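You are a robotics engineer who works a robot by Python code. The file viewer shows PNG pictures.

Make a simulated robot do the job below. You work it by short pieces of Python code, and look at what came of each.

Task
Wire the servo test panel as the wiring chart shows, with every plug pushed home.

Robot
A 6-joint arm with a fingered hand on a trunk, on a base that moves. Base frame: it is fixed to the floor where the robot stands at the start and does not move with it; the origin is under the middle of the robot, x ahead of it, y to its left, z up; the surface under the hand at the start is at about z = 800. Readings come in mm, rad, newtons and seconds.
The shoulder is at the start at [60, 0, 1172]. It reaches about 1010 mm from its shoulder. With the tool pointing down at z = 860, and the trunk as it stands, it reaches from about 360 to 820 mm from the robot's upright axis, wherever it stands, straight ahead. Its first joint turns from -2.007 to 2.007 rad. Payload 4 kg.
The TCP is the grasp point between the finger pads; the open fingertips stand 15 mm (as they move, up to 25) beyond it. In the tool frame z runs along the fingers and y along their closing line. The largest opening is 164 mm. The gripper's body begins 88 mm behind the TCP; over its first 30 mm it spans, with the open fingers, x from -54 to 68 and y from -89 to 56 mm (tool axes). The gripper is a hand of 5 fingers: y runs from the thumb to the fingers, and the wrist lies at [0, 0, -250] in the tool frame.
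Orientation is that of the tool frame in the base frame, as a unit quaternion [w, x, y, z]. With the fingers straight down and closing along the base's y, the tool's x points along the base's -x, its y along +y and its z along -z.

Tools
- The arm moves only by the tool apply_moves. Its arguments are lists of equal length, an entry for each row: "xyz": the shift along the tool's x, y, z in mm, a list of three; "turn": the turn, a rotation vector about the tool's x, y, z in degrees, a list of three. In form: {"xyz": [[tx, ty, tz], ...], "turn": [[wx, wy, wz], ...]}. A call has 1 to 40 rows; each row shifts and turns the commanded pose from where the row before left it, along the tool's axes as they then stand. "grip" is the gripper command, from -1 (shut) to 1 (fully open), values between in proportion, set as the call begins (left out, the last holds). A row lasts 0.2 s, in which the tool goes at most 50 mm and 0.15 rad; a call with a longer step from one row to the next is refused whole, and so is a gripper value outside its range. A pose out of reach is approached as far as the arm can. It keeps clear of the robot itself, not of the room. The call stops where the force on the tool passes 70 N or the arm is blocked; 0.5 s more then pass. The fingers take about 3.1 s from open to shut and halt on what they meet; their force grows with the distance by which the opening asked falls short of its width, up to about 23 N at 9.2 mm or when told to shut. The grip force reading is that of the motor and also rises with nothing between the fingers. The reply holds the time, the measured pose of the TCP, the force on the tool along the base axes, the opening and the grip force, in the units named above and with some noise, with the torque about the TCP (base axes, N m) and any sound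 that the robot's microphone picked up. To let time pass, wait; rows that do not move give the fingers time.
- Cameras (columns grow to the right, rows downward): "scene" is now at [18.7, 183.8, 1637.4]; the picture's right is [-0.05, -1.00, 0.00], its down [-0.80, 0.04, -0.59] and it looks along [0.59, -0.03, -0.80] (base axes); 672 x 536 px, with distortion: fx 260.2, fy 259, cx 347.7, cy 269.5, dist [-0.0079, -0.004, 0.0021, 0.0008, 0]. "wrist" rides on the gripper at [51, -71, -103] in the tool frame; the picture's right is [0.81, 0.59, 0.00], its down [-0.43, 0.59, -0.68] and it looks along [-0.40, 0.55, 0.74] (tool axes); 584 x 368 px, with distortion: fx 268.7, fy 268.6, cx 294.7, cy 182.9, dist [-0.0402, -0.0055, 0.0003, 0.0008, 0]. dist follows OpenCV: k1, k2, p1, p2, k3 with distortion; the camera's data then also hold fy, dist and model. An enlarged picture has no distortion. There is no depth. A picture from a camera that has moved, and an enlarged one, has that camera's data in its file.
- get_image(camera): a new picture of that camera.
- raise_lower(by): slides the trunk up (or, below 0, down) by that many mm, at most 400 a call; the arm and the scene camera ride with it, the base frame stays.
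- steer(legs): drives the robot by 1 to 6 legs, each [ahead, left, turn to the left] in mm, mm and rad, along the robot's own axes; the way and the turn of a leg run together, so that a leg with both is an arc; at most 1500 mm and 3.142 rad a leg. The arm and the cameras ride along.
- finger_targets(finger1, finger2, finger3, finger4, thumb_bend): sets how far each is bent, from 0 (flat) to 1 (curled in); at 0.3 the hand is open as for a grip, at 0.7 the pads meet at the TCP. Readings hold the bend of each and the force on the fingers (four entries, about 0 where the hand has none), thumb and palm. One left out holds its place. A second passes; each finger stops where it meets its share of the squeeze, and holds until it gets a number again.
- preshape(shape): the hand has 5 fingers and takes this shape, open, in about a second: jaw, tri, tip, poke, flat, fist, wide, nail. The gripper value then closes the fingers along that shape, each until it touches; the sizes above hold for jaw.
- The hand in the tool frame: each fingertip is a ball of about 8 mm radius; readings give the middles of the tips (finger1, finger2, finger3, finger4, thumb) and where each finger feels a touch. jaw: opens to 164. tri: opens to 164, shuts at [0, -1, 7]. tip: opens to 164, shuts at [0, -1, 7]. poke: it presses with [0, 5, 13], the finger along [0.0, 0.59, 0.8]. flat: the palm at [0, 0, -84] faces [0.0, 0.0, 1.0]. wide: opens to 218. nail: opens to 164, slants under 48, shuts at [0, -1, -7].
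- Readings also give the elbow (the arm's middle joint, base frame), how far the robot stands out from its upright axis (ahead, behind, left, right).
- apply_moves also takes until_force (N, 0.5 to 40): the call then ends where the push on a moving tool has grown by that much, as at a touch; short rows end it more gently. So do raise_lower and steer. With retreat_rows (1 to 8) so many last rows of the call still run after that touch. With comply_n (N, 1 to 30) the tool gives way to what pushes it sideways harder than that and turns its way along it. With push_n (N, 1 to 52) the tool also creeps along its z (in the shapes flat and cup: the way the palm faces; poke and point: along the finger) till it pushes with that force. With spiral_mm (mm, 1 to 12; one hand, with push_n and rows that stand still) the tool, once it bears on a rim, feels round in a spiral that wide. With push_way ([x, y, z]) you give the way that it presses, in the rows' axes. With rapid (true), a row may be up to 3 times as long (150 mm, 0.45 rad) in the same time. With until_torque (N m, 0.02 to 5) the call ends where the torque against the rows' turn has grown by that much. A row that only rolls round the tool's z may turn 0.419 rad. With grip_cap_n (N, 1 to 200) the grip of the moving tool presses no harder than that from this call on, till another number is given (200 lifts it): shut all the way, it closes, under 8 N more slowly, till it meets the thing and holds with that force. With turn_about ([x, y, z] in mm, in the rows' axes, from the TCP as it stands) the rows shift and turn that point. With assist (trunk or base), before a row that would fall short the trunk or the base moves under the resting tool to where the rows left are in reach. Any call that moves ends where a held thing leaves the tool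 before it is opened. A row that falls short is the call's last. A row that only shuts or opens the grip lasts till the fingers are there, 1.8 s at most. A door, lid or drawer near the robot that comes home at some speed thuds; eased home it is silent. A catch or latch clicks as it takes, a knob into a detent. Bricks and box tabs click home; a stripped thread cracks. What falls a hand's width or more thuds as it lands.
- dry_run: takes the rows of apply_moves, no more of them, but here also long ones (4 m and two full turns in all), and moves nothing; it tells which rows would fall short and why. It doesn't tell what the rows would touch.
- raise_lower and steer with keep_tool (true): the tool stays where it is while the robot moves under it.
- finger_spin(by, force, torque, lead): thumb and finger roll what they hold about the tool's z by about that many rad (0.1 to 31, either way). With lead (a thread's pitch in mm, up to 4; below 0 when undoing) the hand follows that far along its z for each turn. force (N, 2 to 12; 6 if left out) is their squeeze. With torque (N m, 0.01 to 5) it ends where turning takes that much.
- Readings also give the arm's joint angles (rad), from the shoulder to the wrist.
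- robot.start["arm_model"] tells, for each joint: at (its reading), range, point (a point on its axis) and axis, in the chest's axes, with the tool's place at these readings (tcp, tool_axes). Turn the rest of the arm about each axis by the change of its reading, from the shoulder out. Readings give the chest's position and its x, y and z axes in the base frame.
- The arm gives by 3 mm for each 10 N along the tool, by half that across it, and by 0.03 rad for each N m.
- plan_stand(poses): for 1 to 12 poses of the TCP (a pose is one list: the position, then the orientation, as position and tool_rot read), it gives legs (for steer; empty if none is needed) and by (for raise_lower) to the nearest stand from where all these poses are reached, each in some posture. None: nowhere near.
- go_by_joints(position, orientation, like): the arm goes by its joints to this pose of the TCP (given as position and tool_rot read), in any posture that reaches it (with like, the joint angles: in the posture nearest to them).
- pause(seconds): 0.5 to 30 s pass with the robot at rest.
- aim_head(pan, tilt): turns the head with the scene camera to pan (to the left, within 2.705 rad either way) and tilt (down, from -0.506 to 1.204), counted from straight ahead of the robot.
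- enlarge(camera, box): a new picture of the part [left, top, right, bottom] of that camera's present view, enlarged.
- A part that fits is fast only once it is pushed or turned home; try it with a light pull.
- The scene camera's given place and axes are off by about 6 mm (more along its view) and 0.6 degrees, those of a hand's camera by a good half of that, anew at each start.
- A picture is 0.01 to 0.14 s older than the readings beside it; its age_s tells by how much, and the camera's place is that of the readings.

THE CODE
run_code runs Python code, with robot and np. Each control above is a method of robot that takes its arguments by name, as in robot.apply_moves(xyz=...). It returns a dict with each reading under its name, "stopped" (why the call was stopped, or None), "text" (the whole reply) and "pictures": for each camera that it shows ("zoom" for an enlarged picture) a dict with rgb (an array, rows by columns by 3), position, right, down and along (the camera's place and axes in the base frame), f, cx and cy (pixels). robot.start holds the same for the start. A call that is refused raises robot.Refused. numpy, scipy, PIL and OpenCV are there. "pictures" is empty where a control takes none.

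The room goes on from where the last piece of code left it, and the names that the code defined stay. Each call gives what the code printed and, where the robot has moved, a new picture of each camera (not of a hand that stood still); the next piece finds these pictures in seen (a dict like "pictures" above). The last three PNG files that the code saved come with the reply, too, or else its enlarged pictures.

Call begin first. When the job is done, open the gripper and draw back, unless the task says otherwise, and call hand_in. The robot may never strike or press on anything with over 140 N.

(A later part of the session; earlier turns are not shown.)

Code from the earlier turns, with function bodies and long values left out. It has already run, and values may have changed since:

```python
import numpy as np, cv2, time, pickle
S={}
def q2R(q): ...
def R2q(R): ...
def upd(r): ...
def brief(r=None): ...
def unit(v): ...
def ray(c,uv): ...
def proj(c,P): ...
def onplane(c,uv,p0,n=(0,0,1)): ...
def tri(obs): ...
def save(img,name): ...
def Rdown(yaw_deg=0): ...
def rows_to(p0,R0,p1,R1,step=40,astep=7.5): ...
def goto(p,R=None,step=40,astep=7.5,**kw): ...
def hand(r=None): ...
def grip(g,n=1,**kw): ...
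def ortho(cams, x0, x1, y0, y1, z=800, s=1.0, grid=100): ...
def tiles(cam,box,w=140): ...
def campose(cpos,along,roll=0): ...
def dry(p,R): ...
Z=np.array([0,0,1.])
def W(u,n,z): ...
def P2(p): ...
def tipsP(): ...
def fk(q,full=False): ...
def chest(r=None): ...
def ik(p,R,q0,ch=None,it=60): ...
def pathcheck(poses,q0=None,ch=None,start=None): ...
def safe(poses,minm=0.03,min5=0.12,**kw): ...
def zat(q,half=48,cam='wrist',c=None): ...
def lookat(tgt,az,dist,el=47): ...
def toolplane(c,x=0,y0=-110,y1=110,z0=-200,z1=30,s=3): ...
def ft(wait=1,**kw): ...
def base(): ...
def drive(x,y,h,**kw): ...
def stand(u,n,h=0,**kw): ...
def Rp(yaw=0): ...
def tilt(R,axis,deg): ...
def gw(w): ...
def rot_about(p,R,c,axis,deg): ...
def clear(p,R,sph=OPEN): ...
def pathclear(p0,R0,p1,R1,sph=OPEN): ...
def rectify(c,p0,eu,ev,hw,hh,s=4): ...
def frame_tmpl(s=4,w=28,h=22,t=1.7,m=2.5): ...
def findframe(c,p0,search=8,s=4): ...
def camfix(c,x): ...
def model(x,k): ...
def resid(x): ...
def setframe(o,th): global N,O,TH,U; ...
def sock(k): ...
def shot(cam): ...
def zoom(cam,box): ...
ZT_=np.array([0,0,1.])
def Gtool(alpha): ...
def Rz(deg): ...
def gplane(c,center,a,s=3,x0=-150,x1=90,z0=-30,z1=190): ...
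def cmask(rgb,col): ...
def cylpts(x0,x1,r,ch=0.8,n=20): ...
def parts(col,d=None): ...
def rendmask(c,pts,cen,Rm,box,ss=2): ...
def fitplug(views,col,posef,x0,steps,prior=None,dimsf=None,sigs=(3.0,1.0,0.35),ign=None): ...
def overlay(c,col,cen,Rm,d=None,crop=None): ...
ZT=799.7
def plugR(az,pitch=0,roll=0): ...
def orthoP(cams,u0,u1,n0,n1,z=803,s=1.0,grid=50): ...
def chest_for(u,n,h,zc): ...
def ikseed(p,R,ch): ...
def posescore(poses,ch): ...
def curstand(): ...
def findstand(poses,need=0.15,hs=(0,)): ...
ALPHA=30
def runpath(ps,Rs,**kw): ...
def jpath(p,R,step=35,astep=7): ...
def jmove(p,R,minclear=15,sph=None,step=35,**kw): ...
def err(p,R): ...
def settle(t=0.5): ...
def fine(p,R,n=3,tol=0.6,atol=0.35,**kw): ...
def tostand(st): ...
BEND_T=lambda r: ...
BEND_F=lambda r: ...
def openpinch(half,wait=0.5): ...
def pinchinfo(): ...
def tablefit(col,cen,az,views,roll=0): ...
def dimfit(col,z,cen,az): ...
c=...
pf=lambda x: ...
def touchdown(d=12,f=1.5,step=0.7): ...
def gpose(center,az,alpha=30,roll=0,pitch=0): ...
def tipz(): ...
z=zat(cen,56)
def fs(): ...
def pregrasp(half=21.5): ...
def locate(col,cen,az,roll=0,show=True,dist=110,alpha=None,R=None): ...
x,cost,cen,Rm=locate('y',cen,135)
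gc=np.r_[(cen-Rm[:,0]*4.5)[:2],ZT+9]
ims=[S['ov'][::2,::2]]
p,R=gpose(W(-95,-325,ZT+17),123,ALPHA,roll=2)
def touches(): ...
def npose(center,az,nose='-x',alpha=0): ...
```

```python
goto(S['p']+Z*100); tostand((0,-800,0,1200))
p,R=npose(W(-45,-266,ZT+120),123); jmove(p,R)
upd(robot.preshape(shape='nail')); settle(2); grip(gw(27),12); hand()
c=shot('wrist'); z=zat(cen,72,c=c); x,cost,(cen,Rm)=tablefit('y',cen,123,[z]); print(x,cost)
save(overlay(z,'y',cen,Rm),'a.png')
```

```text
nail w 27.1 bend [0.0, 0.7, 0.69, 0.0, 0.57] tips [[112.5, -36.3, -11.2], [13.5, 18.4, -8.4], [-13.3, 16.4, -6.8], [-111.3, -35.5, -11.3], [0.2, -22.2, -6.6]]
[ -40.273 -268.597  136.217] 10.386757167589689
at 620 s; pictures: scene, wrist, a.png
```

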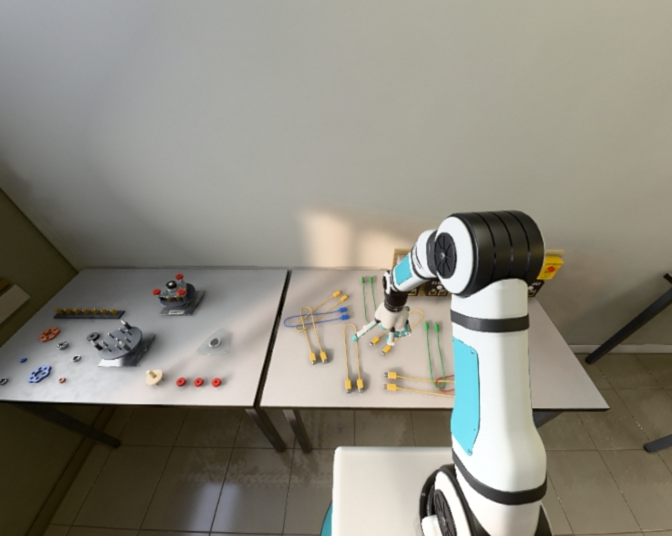

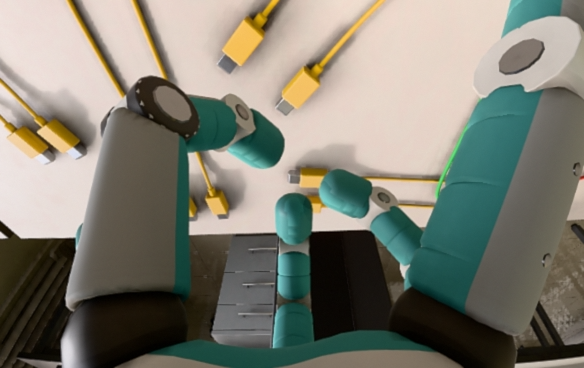

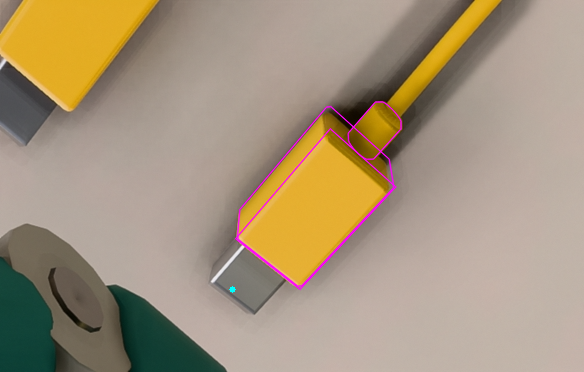

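```python
def tinfo(idx=(4,1,2),az=None):
    r=S['r']; t=r.get('touch') or [None]*5; o=[]
    for i in idx:
        tp=np.array(r['fingertips'][i]); o.append(f"{i}:{tp.tolist()} z{(S['p']+S['R']@tp)[2]:.1f} f{r['finger forces'][i]} d{None if t[i] is None else np.round(np.array(t[i])-tp,1).tolist()}")
    return ' | '.join(o)
p,R=npose(np.r_[cen[:2],ZT+10],x[2]); print(pathcheck([(p+Z*15,R)]))
safe([(p+Z*30,R)]); fine(p+Z*8,R)
r=upd(robot.apply_moves(xyz=[[0,0,0]]*8,turn=[[0,0,0]]*8,push_n=3)); brief(); print(tinfo())
ims=[zoom('wrist',[220,120,380,220])['rgb']]
r=upd(robot.apply_moves(xyz=[[0,0,0]]*10,turn=[[0,0,0]]*10,push_n=3,grip=-1,grip_cap_n=5)); brief(); print(tinfo())
ims.append(zoom('wrist',[220,120,380,220])['rgb'])
goto(S['p']+Z*32,step=8); settle(1); brief(); print(tinfo())
ims.append(zoom('wrist',[220,120,380,220])['rgb'])
grip(-1,6,grip_cap_n=15); settle(1); brief(); print(tinfo())
ims.append(zoom('wrist',[220,120,380,220])['rgb'])
save(np.vstack([np.hstack(ims[:2]),np.hstack(ims[2:])]),'a.png')
```

```text
(array([-0.1  ,  0.789,  0.   ,  1.936, -0.   ,  0.416,  2.437]), 0.4, 0.42)
t 626.1 p [506.2, 237.9, 804.3] q [-0.002, 0.952, -0.306, -0.001] F [0.6, 0.9, -0.4] T [-0.02, 0.03, 0.0] w 26.7 gf 0.0 ff [0.0, 0.0, 0.1, 0.0, 0.1, 0.0] stop None
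4:[0.0, -20.8, -6.8] z811.2 f0.1 dNone | 1:[13.5, 18.4, -8.4] z812.6 f0.0 dNone | 2:[-13.3, 16.4, -6.8] z811.1 f0.1 dNone
t 629.5 p [507.1, 237.7, 805.2] q [-0.004, 0.952, -0.306, -0.002] F [0.7, 0.1, 2.6] T [0.2, 0.05, 0.03] w 17.1 gf 5.2 ff [0.8, 2.8, 2.8, 2.4, 5.6, 0.0] stop None
4:[0.9, -15.9, -8.1] z813.4 f5.6 d[-1.2, 6.4, 0.6] | 1:[8.8, 13.8, -7.5] z812.6 f2.8 d[0.3, -6.8, 3.3] | 2:[-9.6, 12.8, -7.1] z812.3 f2.8 d[-0.9, -6.4, 3.5]
t 631.8 p [506.1, 238.3, 834.0] q [-0.002, 0.952, -0.307, -0.001] F [0.6, 0.8, -0.1] T [-0.01, 0.03, -0.01] w 15.9 gf 4.9 ff [0.1, 3.1, 2.6, 0.1, 5.7, 0.0] stop None
4:[-0.2, -15.0, -7.2] z841.2 f5.7 d[0.2, 4.1, 0.1] | 1:[9.0, 13.4, -6.8] z840.7 f3.1 d[0.6, -8.2, 4.8] | 2:[-9.6, 12.8, -7.1] z841.1 f2.6 d[-0.7, -7.2, 4.1]
t 634.0 p [506.1, 238.3, 834.0] q [-0.002, 0.952, -0.307, -0.001] F [0.4, -0.9, 0.1] T [0.01, 0.0, 0.04] w 14.8 gf 14.7 ff [0.0, 7.2, 8.5, 0.0, 15.6, 0.0] stop None
4:[-0.2, -15.0, -7.2] z841.2 f15.6 d[-0.6, 3.9, 2.1] | 1:[8.9, 13.2, -8.3] z842.2 f7.2 d[0.4, -7.6, 4.9] | 2:[-9.6, 12.8, -7.1] z841.1 f8.5 d[-0.3, -6.4, 5.5]
at 634 s; pictures: scene, wrist, a.png
```

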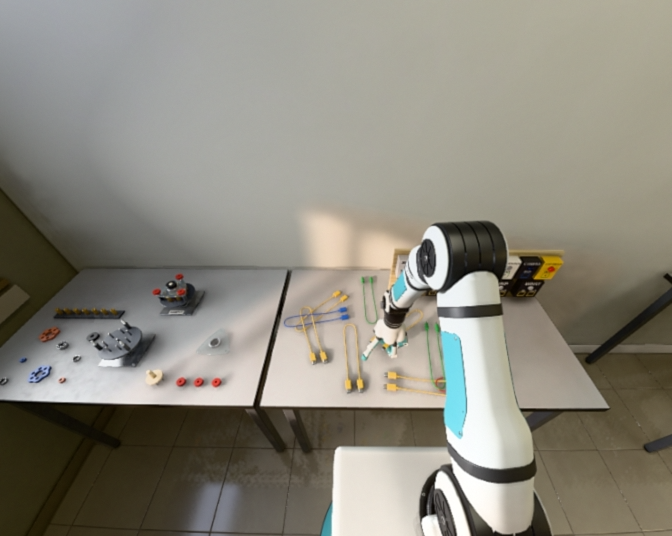

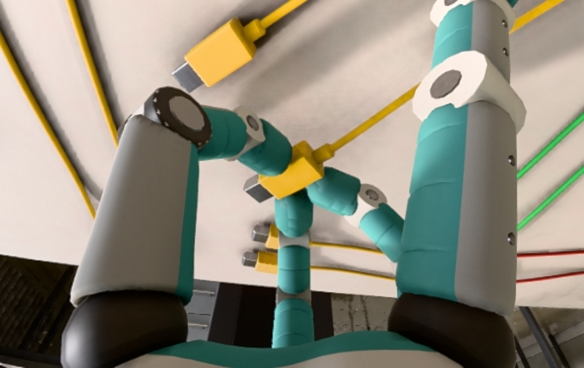

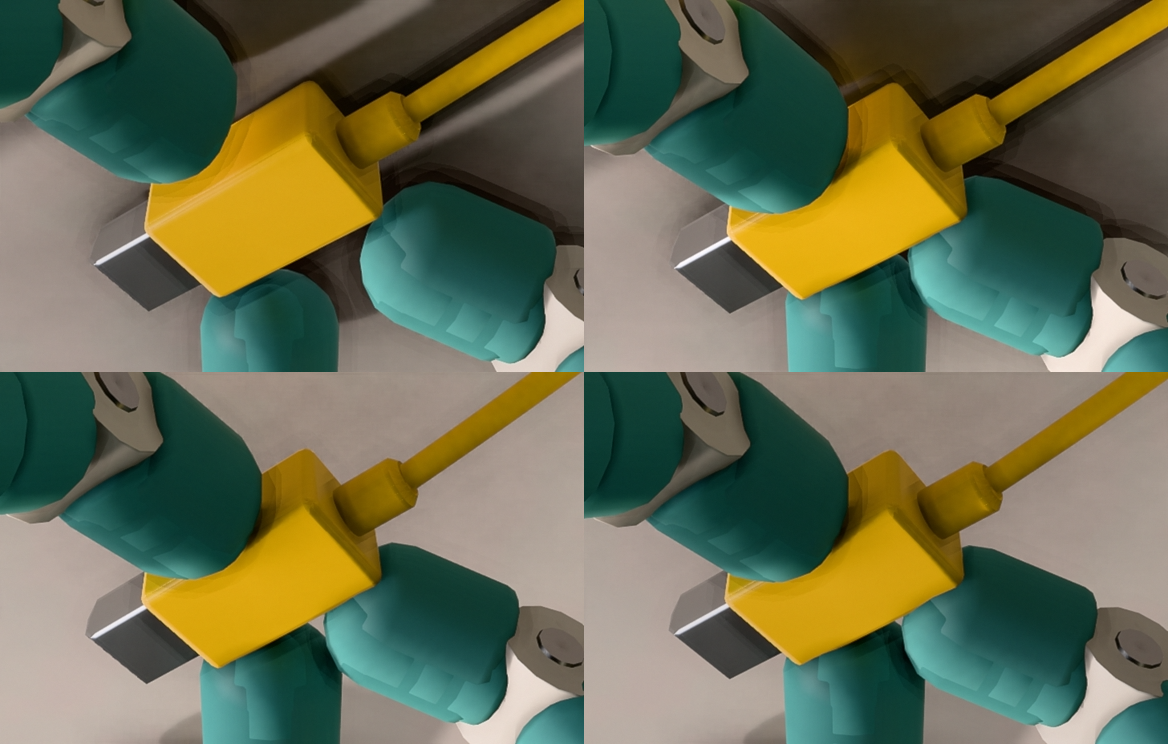

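```python
hand(); ims=[]
r=ft(finger4=1.0,wait=0); print(r['time'],r['fingertips'][3],r['bend'][3],r['finger forces']); ims.append(shot('wrist')['rgb'])
for i in range(6):
    r=settle(0.5); print(r['time'],r['fingertips'][3],r['bend'][3],r['finger forces']); ims.append(shot('wrist')['rgb'])
print(tinfo((4,1,2,3)))
save(np.vstack([np.hstack([im[60:300,130:450] for im in ims[:3]]),np.hstack([im[60:300,130:450] for im in ims[3:6]])]),'a.png')
```

```text
nail w 14.8 bend [0.19, 0.72, 0.72, 0.26, 0.6] tips [[96.1, -31.3, 1.5], [8.9, 13.2, -8.3], [-9.6, 12.8, -7.1], [-90.1, -28.8, 5.5], [-0.2, -15.0, -7.2]]
635.3 [-63.0, -20.7, 12.8] 0.41 [0.0, 7.1, 8.4, 0.0, 15.7, 0.1]
635.8 [-54.9, -18.6, 14.1] 0.44 [0.0, 7.2, 8.5, 0.0, 15.6, 0.0]
636.3 [-54.9, -18.6, 14.1] 0.44 [0.1, 7.1, 8.5, 0.0, 15.6, 0.0]
636.8 [-54.9, -18.6, 14.1] 0.44 [0.0, 7.1, 8.4, 0.0, 15.6, 0.0]
637.3 [-54.9, -18.6, 14.1] 0.44 [0.0, 7.0, 8.5, 0.0, 15.6, 0.0]
637.8 [-54.9, -18.6, 14.1] 0.44 [0.0, 7.1, 8.6, 0.1, 15.6, 0.1]
638.3 [-54.9, -18.6, 14.1] 0.44 [0.0, 7.0, 8.5, 0.1, 15.6, 0.0]
4:[-0.2, -15.0, -7.2] z841.2 f15.6 d[-0.4, 4.4, 2.3] | 1:[8.9, 13.2, -8.3] z842.2 f7.0 d[-0.4, -7.0, 5.1] | 2:[-9.6, 12.8, -7.1] z841.1 f8.5 d[-0.6, -6.2, 5.9] | 3:[-54.9, -18.6, 14.1] z820.1 f0.1 dNone
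at 638 s; pictures: scene, wrist, a.png
```

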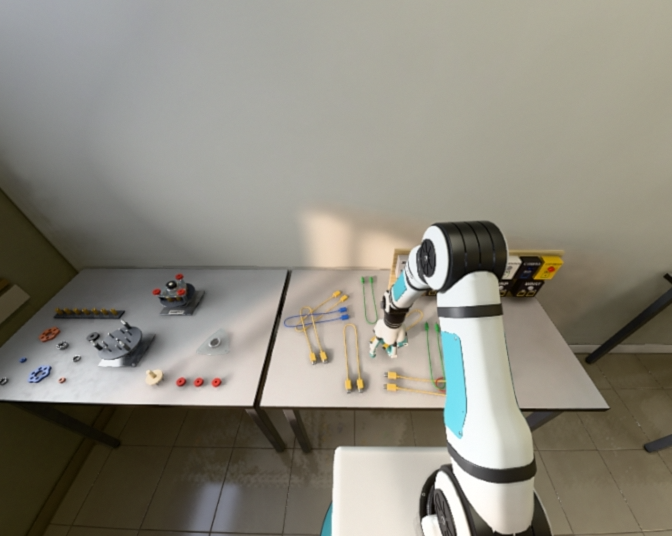

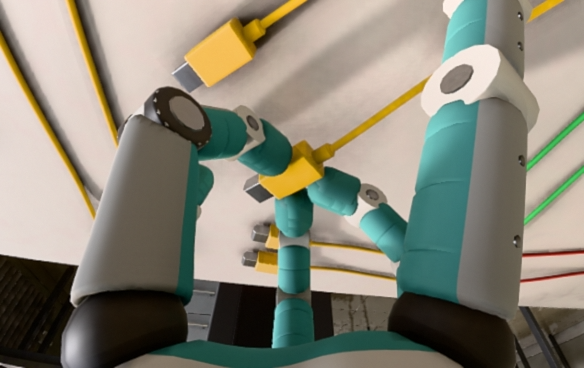

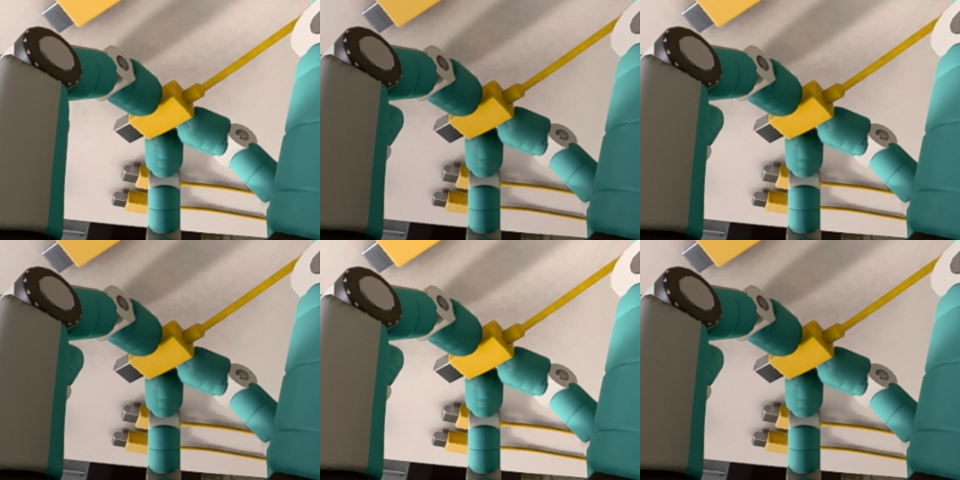

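```python
for k in range(3):
    r=ft(finger4=1.0,wait=0); print(r['time'],r['fingertips'][3],r['bend'][3],r['finger forces'])
    r=settle(1); print('  ',r['time'],r['fingertips'][3],r['bend'][3],r['finger forces'])
print(tinfo((4,1,2,3))); print(r['text'][:600])
```

```text
639.6 [-26.8, -8.5, 10.4] 0.59 [0.0, 8.6, 9.3, 0.4, 17.9, 0.0]
   640.6 [-24.9, -7.8, 9.4] 0.6 [0.0, 6.6, 6.7, 3.6, 12.9, 0.1]
641.4 [-24.7, -8.3, 10.6] 0.6 [0.0, 6.4, 6.4, 1.7, 12.9, 0.0]
   642.4 [-24.7, -8.3, 10.6] 0.6 [0.1, 6.5, 6.5, 1.9, 12.8, 0.0]
643.3 [-24.3, -6.7, 10.8] 0.6 [0.1, 6.6, 6.6, 3.1, 12.8, 0.0]
   644.3 [-24.3, -6.7, 10.8] 0.6 [0.0, 6.7, 6.5, 3.2, 12.8, 0.0]
4:[0.5, -13.3, -8.0] z842.0 f12.8 d[-0.8, 4.9, 0.0] | 1:[9.3, 14.3, -7.0] z840.9 f6.7 d[0.2, -6.2, 1.9] | 2:[-9.1, 14.5, -5.6] z839.6 f6.5 d[0.1, -7.5, 1.1] | 3:[-24.3, -6.7, 10.8] z823.3 f3.2 d[-0.4, 0.4, -10.4]
time: 644.3
position: [506.1, 238.3, 834.0]
tool_rot: [-0.002, 0.952, -0.307, -0.001]
ft_force: [0.5, 0.3, 0.0]
mean force: [-0.18, -0.18, -0.32]
wrist_torque: [0.02, 0.0, 0.0]
width: 86.0
grip_force: 15.0
shape: fingers
bend: [0.17, 0.71, 0.71, 0.6, 0.6]
finger forces: [0.0, 6.7, 6.5, 3.2, 12.8, 0.0]
fingertips: [[98.5, -31.9, 1.0], [9.3, 14.3, -7.0], [-9.1, 14.5, -5.6], [-24.3, -6.7, 10.8], [0.5, -13.3, -8.0]]
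touch: [-, [9.5, 8.1, -5.1], [-9.0, 7.0, -4.5], [-24.7, -6.3, 0.4], [-0.3, -8.4, -8.0]]
joint angles: [-0.099, 0.738, 0.0, 1.963, 0.014, 0.438, 2.423]
elbow: [304.3, 186.0, 1436.4]
tru
at 644 s; pictures: scene, wrist
```

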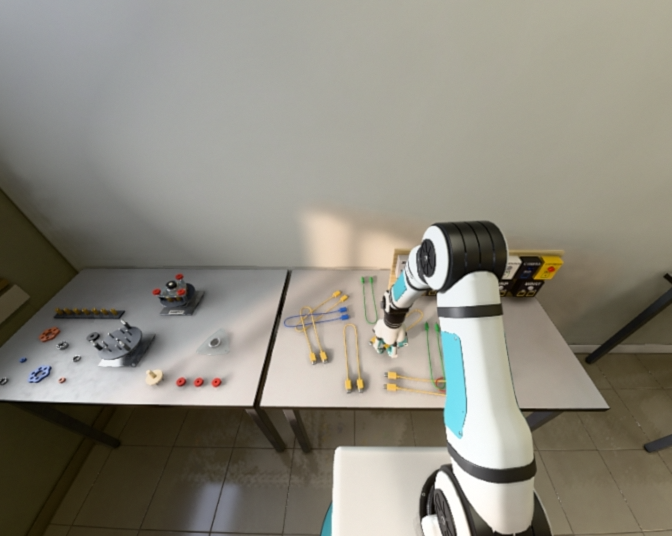

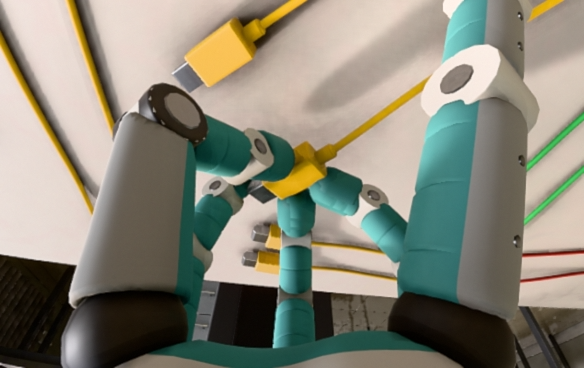

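```python
grip(-1,10,grip_cap_n=12); settle(1.5); hand()
goto(S['p']+Z*110,step=15)
p,R=npose(W(-20,-200,ZT+150),0); jmove(p,R,step=20); settle(1); brief(); print(tinfo())
z=zoom('scene',[300,240,500,400])
```

```text
nail w 20.8 bend [0.0, 0.74, 0.74, 0.0, 0.53] tips [[112.7, -35.5, -10.5], [6.2, 1.8, -5.1], [-5.5, 1.8, -4.1], [-112.8, -37.0, -10.3], [0.3, -27.8, -8.4]]
t 658.0 p [578.8, 228.0, 943.4] q [-0.001, -0.071, 0.997, -0.002] F [0.0, -0.8, 0.6] T [-0.01, 0.04, 0.0] w 0.0 gf 11.9 ff [0.0, 0.0, 0.0, 0.0, 0.0, 0.0] stop None
4:[0.2, -6.6, -6.7] z950.1 f0.0 dNone | 1:[6.6, 2.4, -2.6] z946.0 f0.0 dNone | 2:[-6.0, 3.2, -4.7] z948.1 f0.0 dNone
at 658 s; pictures: scene, wrist, 666_zoom.png
```

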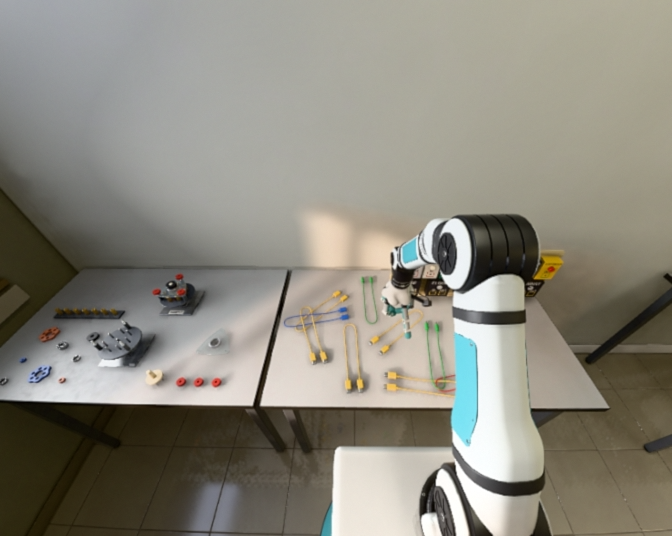

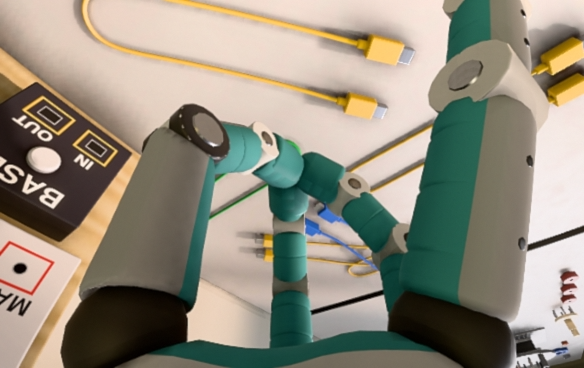

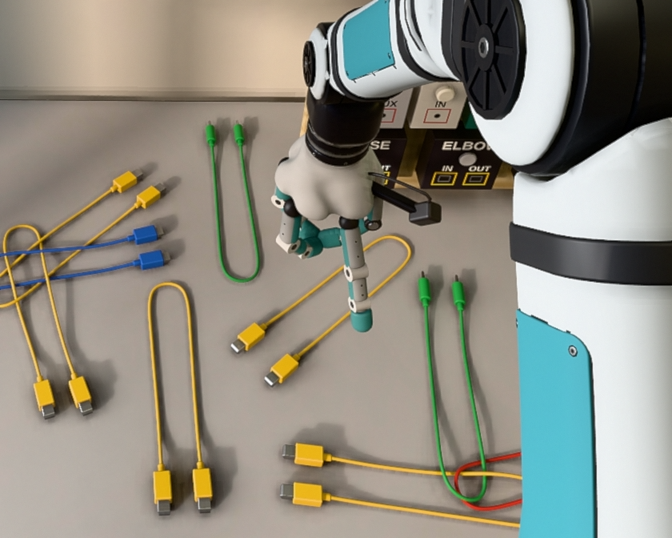

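```python
def pinchshape():
    upd(robot.preshape(shape='poke')); settle(2.5)
    ft(thumb_bend=0.52,finger3=0.53,wait=2.5); ft(finger4=1.0,wait=2.5); openpinch(21.5,1.0)
goto(S['p']+Z*20); pinchshape(); hand()
cen=W(-40,-268,ZT+6.5); az=136
p,R=gpose(cen,az,ALPHA); st,sc,qs=findstand([(p,R),(p-R[:,2]*110,R)]); print(st,sc); tostand(st)
jmove(p-R[:,2]*110+Z*30,R)
x,cost,cen,Rm=locate('y',cen,az); print(x,cost); pregrasp(); print(fs())
gc=np.r_[(cen-Rm[:,0]*4.5)[:2],ZT+9]
p,R=gpose(gc,x[2],ALPHA,roll=7)
goto(p+Z*40-R[:,2]*10,R); print(fine(p+Z*8,R))
def pressdown(F=3.5,maxd=14):
    z0=S['p'][2]
    while z0-S['p'][2]<maxd:
        f=S['r'].get('mean force',S['r']['ft_force'])[2]
        if f>F: break
        goto(S['p']-Z*(1.5 if f<0.8 else 0.8)); settle(0.6)
pressdown(); print(tinfo((4,2)),S['r']['mean force'],S['p']-p)
ims=[S['ov'][::2,::2]]
ims.append(zoom('wrist',[220,110,340,186])['rgb'][::2,::2])
ft(thumb_bend=0.675,finger3=0.69,wait=1); print(tinfo((4,2)),S['r']['mean force'])
ims.append(zoom('wrist',[220,110,340,186])['rgb'][::2,::2])
goto(S['p']+Z*15,step=3); settle(1);  print(tinfo((4,2)),S['r']['mean force'])
ims.append(zoom('wrist',[220,110,340,186])['rgb'][::2,::2])
save(np.hstack(ims),'a.png')
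```

```text
fingers w 30.4 bend [0.75, 0.76, 0.63, 1.0, 0.62] tips [[27.2, -7.7, -30.9], [16.0, 20.5, -30.8], [-12.7, 17.6, 6.4], [19.8, 5.9, -47.0], [0.2, -21.1, 4.2]]
(np.float64(7.07972104021975), np.float64(-805.2983936856951), 0, 1200.6) 0.18844899311154695
[ -46.848 -268.097  133.014] 23.056540667154852
T [-0.1, -19.7, 4.2] F3 [-13.2, 18.2, 7.4] b 0.63,0.63 ff 0.1,0.1 gf 0.1
(np.float64(1.7494649083590585), np.float64(0.5053025254708752))
4:[0.3, -17.1, 0.1] z809.8 f0.0 dNone | 2:[-13.0, 18.2, 6.7] z809.6 f3.0 d[3.8, 1.5, 9.4] [-0.06, -0.63, 5.02] [-1.796 -0.777 -2.487]
4:[0.0, -8.8, 2.0] z810.2 f7.1 d[3.6, 4.1, 7.8] | 2:[-12.8, 18.8, 9.0] z809.6 f5.7 d[3.5, -0.3, 5.5] [1.33, 0.01, 9.69]
4:[0.3, -8.9, 2.7] z820.0 f1.3 d[-2.4, 6.1, 1.2] | 2:[-11.0, 17.4, 11.0] z817.6 f1.4 d[2.1, -6.2, -2.3] [-0.03, 0.12, -0.07]
at 704 s; pictures: scene, wrist, a.png
```

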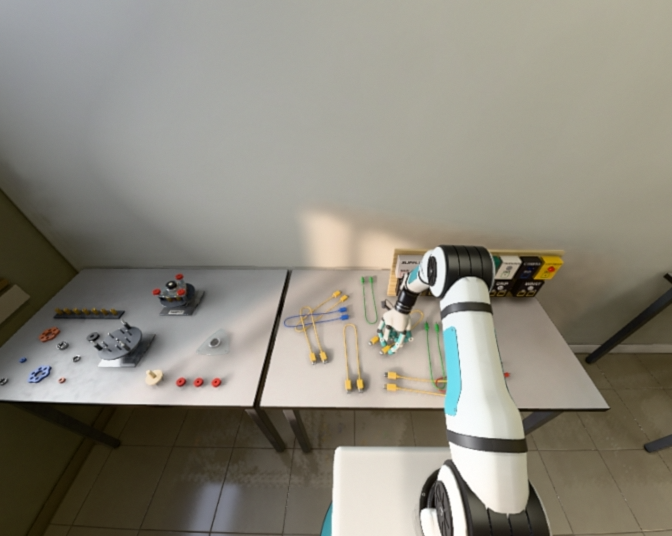

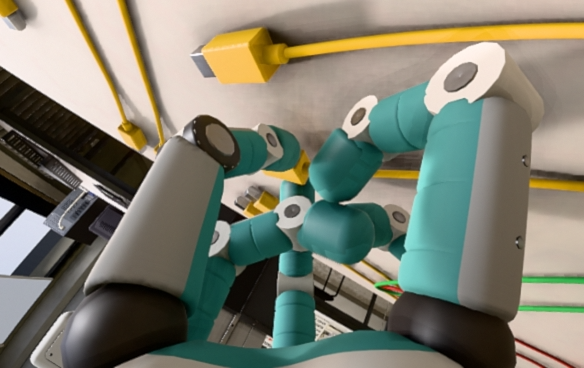

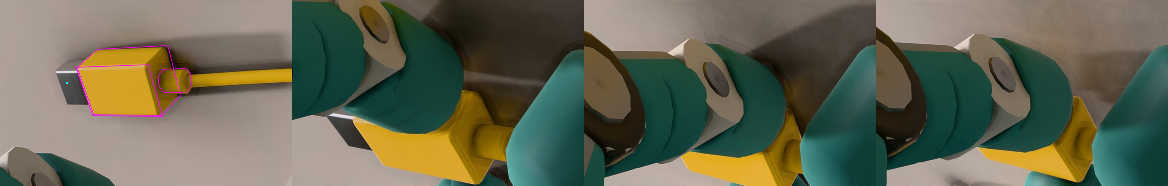

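```python
ims=[]
for bt,bf in [(0.675,0.69),(0.69,0.71),(0.70,0.73),(0.71,0.75)]:
    ft(thumb_bend=bt,finger3=bf,wait=1); print(bt,bf,tinfo((4,2)),S['r']['grip_force'])
    ims.append(zoom('wrist',[220,110,340,200])['rgb'][::2,::2])
save(np.hstack(ims),'a.png')
```

```text
0.675 0.69 4:[0.1, -6.3, 0.9] z821.5 f4.7 d[-3.1, 4.8, 3.1] | 2:[-12.9, 18.1, 11.2] z818.4 f4.8 d[2.5, -5.5, -1.7] 3.8
0.69 0.71 4:[0.6, -9.1, 4.5] z819.0 f2.9 d[-3.0, 1.2, 9.7] | 2:[-7.9, 9.3, 6.4] z821.0 f2.5 d[0.1, -1.0, 8.8] 2.3
0.7 0.73 4:[-0.7, -2.0, 3.5] z821.9 f7.7 d[1.8, 1.2, 9.4] | 2:[-7.3, 13.7, 7.5] z821.3 f5.5 d[0.7, -1.4, 9.3] 6.7
0.71 0.75 4:[-0.2, -13.3, 11.5] z815.0 f6.8 d[0.1, 5.7, 0.7] | 2:[-6.3, 8.5, 5.6] z822.4 f5.8 d[2.6, 0.5, 9.9] 6.3
at 712 s; pictures: scene, wrist, a.png
```

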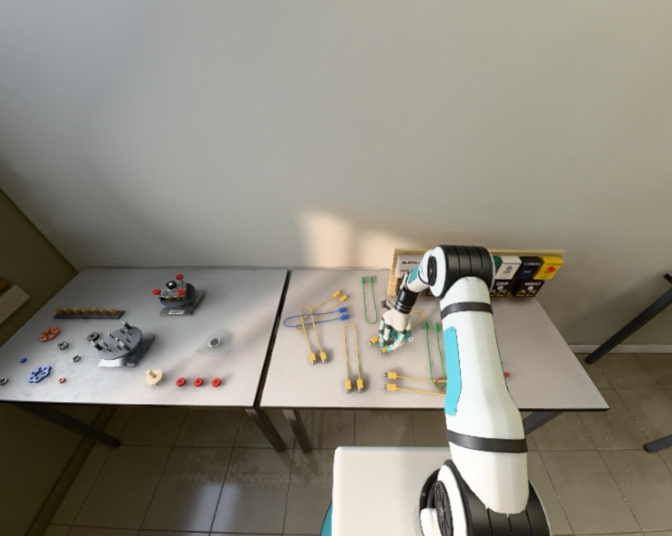

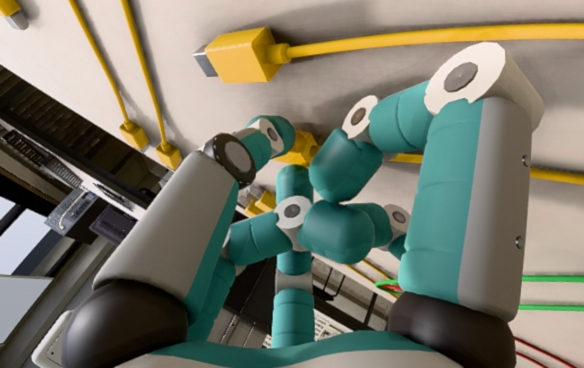

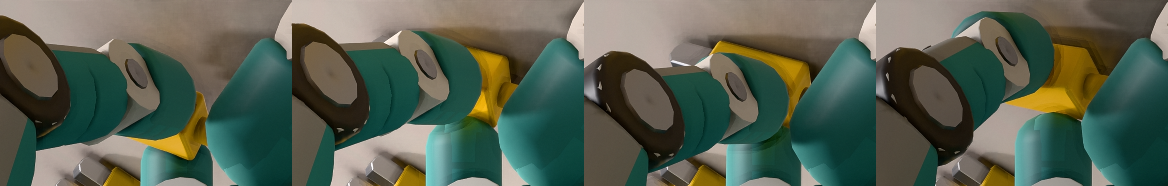

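```python
openpinch(24,1); goto(S['p']+Z*70,step=15)
def tripodshape(w=28):
    upd(robot.preshape(shape='nail')); settle(2.5); grip(gw(w),12); settle(0.5)
    for k in range(6):
        ft(finger4=1.0,wait=1.0)
        if S['r']['bend'][3]>0.97: break
    return k
p,R=npose(W(-45,-266,ZT+120),133); jmove(p,R)
print(tripodshape()); hand()
c=shot('wrist'); z=zat(cen,72,c=c); x,cost,(cen,Rm)=tablefit('y',cen,133,[z]); print(x,cost)
save(overlay(z,'y',cen,Rm),'a.png')
```

```text
3
fingers w 98.7 bend [0.0, 0.69, 0.69, 1.0, 0.57] tips [[112.3, -36.4, -11.2], [13.4, 17.6, -6.9], [-13.4, 18.4, -7.6], [19.6, 6.2, -46.0], [0.3, -21.5, -6.9]]
[ -45.529 -269.173  128.153] 15.207535364623007
at 736 s; pictures: scene, wrist, a.png
```

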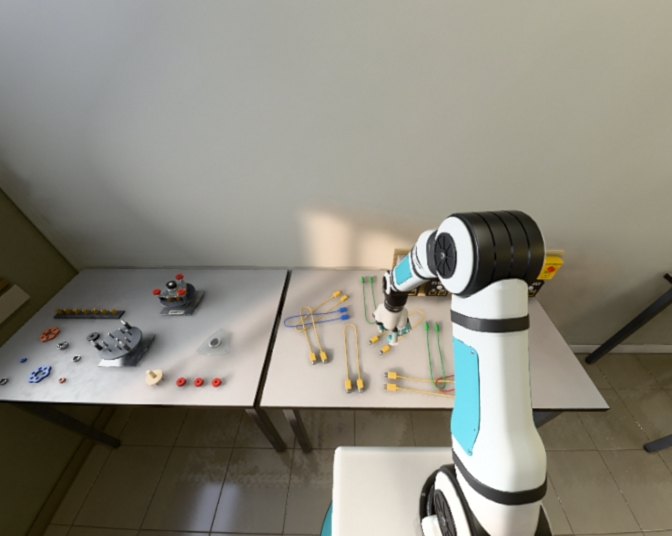

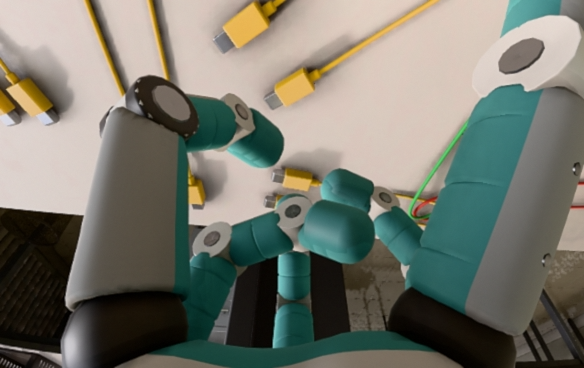

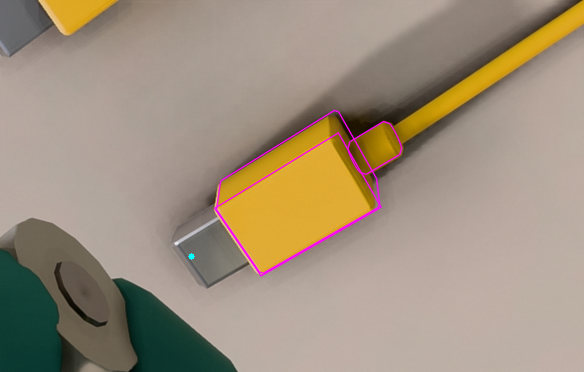

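```python
p,R=npose(np.r_[(cen-Rm[:,0]*3)[:2],ZT+10],x[2])
safe([(p+Z*30,R)]); fine(p+Z*7,R)
pressdown(2.5); print(tinfo(),S['r']['mean force'],S['r']['finger forces'],S['p'])
BOX=[220,120,380,220]
ims=[zoom('wrist',BOX)['rgb']]
ft(thumb_bend=0.8,finger2=0.8,finger3=0.8,wait=1); print(tinfo(),S['r']['mean force'])
ims.append(zoom('wrist',BOX)['rgb'])
goto(S['p']+Z*25,step=5); settle(1); print(tinfo())
ims.append(zoom('wrist',BOX)['rgb'])
ft(thumb_bend=0.8,finger2=0.8,finger3=0.8,wait=1); print(tinfo(),S['r']['mean force'])
ims.append(zoom('wrist',BOX)['rgb'])
def sheet(ims,n=4,sc=0.5):
    ims=[cv2.resize(np.ascontiguousarray(i),(int(584*sc),int(368*sc)),interpolation=cv2.INTER_AREA) for i in ims]
    while len(ims)%n and len(ims)>n: ims.append(ims[0]*0)
    save(np.vstack([np.hstack(ims[i:i+n]) for i in range(0,len(ims),n)]),'a.png')
sheet(ims)
```

```text
4:[0.3, -21.0, -7.8] z807.7 f1.8 d[-1.2, 4.9, 7.9] | 1:[14.0, 18.1, -9.0] z809.1 f1.3 d[-1.2, -0.3, 9.1] | 2:[-13.1, 19.0, -8.3] z808.3 f1.6 d[0.0, -1.3, 8.2] [-0.26, 0.37, 4.59] [0.1, 1.3, 1.6, 0.1, 1.8, 0.1] [509.6 240.1 800. ]
4:[0.5, -17.5, -6.3] z806.6 f7.0 d[-1.0, 4.4, 6.9] | 1:[11.1, 13.5, -6.4] z806.8 f1.9 d[-2.1, -3.0, 4.3] | 2:[-11.0, 14.1, -6.2] z806.5 f1.5 d[0.5, -1.9, 5.5] [0.24, 0.35, 8.13]
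4:[0.1, -17.2, -0.7] z826.1 f2.7 d[0.1, 6.1, 0.7] | 1:[8.8, 12.9, -4.3] z829.9 f1.7 d[-0.9, -5.5, 2.4] | 2:[-10.3, 12.9, -5.2] z830.7 f1.0 d[0.0, -6.5, 5.8]
4:[0.2, -17.1, 2.6] z822.8 f3.3 d[-0.8, 5.4, -1.8] | 1:[9.3, 13.4, -2.5] z828.1 f1.8 d[-1.1, -6.5, 3.9] | 2:[-8.5, 13.1, -4.6] z830.1 f1.5 d[-1.8, -7.4, 9.0] [-0.05, 0.01, -0.06]
at 755 s; pictures: scene, wrist, a.png
```

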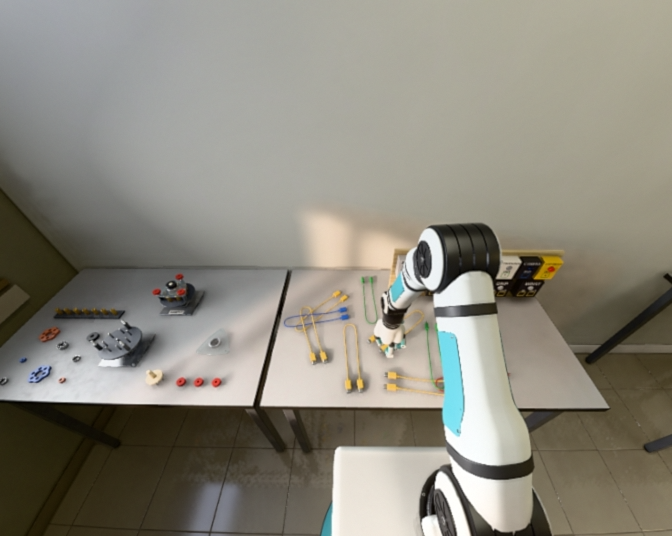

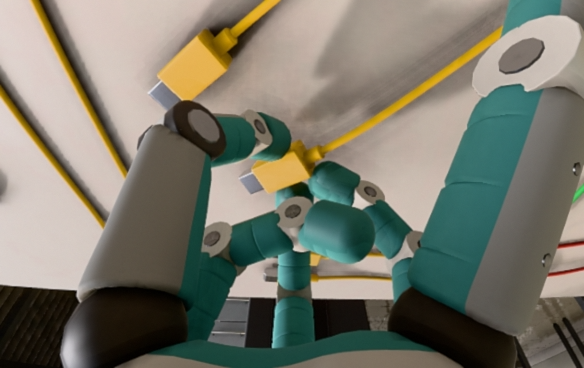

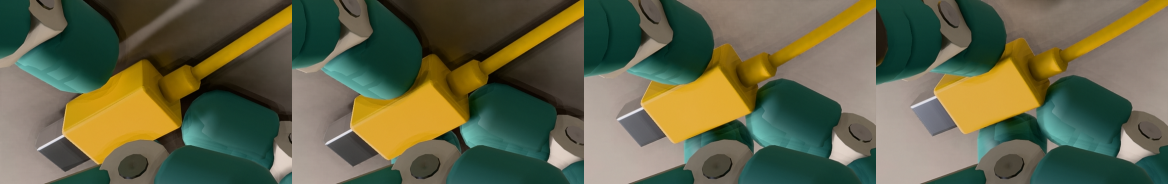

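```python
goto(S['p']-Z*8)
upd(robot.apply_moves(xyz=[[0,0,0]],turn=[[0,0,0]],grip_cap_n=200)); settle(1); print(tinfo())
ims=[zoom('wrist',BOX)['rgb']]
for k in range(3):
    ft(finger2=1.0,finger3=1.0,wait=1); print(tinfo(),S['r']['grip_force']); ims.append(zoom('wrist',BOX)['rgb'])
sheet(ims)
```

```text
4:[0.2, -17.1, 2.6] z814.6 f3.2 d[-1.1, 6.1, -0.5] | 1:[9.3, 13.4, -2.5] z819.9 f1.7 d[-1.6, -6.7, 3.0] | 2:[-8.5, 13.1, -4.6] z821.9 f1.4 d[-1.1, -6.9, 8.9]
4:[0.2, -18.3, 3.6] z813.6 f4.4 d[-0.6, 6.2, -0.5] | 1:[8.5, 11.9, -0.1] z817.5 f2.6 d[-1.4, -5.7, 1.4] | 2:[-7.1, 10.9, -2.6] z819.9 f2.3 d[0.8, -5.6, 3.6] 4.6
4:[-0.1, -18.2, 4.6] z812.6 f6.3 d[0.6, 4.0, -1.1] | 1:[6.4, 10.3, 0.9] z816.5 f4.0 d[-0.6, -5.3, -0.2] | 2:[-6.8, 9.2, -0.7] z818.0 f4.1 d[1.9, -5.5, 1.6] 6.4
4:[0.0, -19.8, 5.5] z811.7 f9.0 d[0.1, 4.9, -1.5] | 1:[6.8, 8.3, 1.0] z816.4 f6.0 d[-0.4, -4.7, 2.3] | 2:[-6.2, 8.0, -1.4] z818.7 f6.6 d[1.1, -4.1, 4.8] 11.0
at 762 s; pictures: scene, wrist, a.png
```

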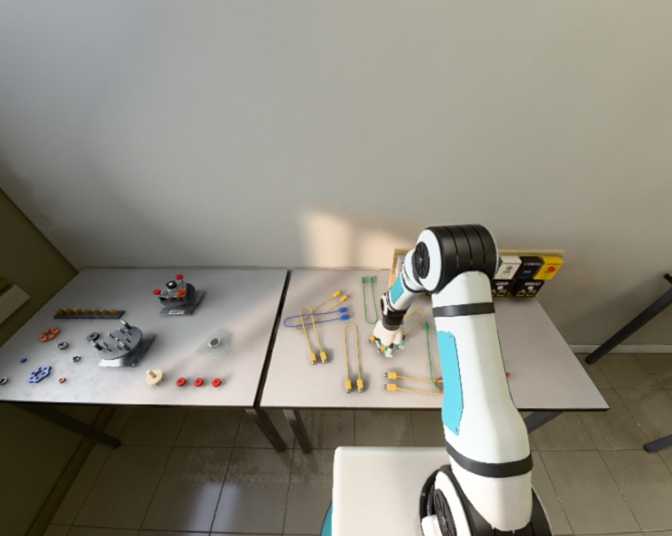

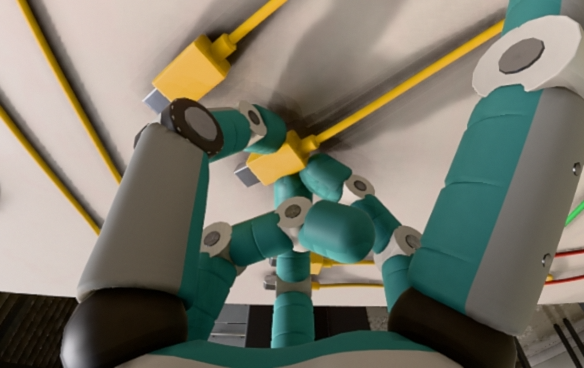

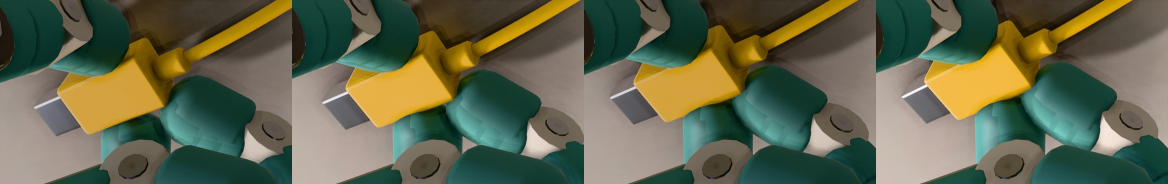

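```python
goto(S['p']+Z*35,step=8); ims=[]
for k in range(6):
    ft(finger1=0.75,wait=0.5); print(tinfo((4,1,2,0))); 
    if k>=2: ims.append(zoom('wrist',BOX)['rgb'])
sheet(ims)
```

```text
4:[0.0, -19.8, 5.5] z846.7 f8.3 d[0.6, 5.1, -1.0] | 1:[7.0, 8.1, 1.2] z851.2 f6.2 d[-1.9, -3.5, -0.1] | 2:[-6.2, 8.0, -1.4] z853.7 f6.6 d[2.6, -3.7, 2.9] | 0:[65.1, -20.2, 13.4] z839.1 f0.1 dNone
4:[0.0, -19.8, 5.5] z846.7 f8.4 d[0.4, 5.2, -1.5] | 1:[6.0, 8.7, 0.7] z851.7 f6.7 d[-1.1, -3.4, 1.3] | 2:[-6.2, 8.0, -1.4] z853.7 f6.8 d[2.4, -3.5, 2.2] | 0:[27.9, -9.5, 9.8] z842.6 f0.0 dNone
4:[0.0, -19.8, 5.5] z846.7 f8.4 d[-0.4, 4.9, -1.9] | 1:[5.3, 8.4, 1.0] z851.4 f7.5 d[-1.8, -3.0, -0.8] | 2:[-7.0, 6.6, -1.6] z853.9 f7.4 d[2.7, -3.0, 2.6] | 0:[22.8, -6.5, 10.1] z842.3 f1.5 d[-6.8, 1.4, -3.0]
4:[0.0, -19.8, 5.5] z846.7 f8.3 d[-0.4, 4.9, -0.5] | 1:[5.3, 8.4, 1.0] z851.4 f7.3 d[-1.0, -4.5, -0.7] | 2:[-7.0, 6.6, -1.6] z853.9 f7.6 d[1.6, -2.4, 2.9] | 0:[21.7, -7.8, 10.3] z842.1 f1.7 d[-6.1, 2.9, -2.0]
4:[0.0, -19.8, 5.5] z846.7 f8.4 d[-0.7, 4.8, -2.0] | 1:[4.5, 8.9, -0.4] z852.8 f7.8 d[-1.1, -3.3, 1.0] | 2:[-8.2, 6.4, -0.7] z853.0 f7.6 d[3.1, -4.1, 1.8] | 0:[21.3, -5.9, 9.7] z842.7 f2.4 d[-4.8, 1.7, -2.6]
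4:[0.0, -19.8, 5.5] z846.7 f8.2 d[-1.6, 4.8, -2.1] | 1:[4.5, 8.9, -0.4] z852.8 f7.9 d[-2.4, -4.2, 0.8] | 2:[-8.2, 6.4, -0.7] z853.0 f7.5 d[3.5, -3.0, 1.6] | 0:[21.3, -5.9, 9.7] z842.7 f3.3 d[-5.4, 1.4, -3.4]
at 773 s; pictures: scene, wrist, a.png
```

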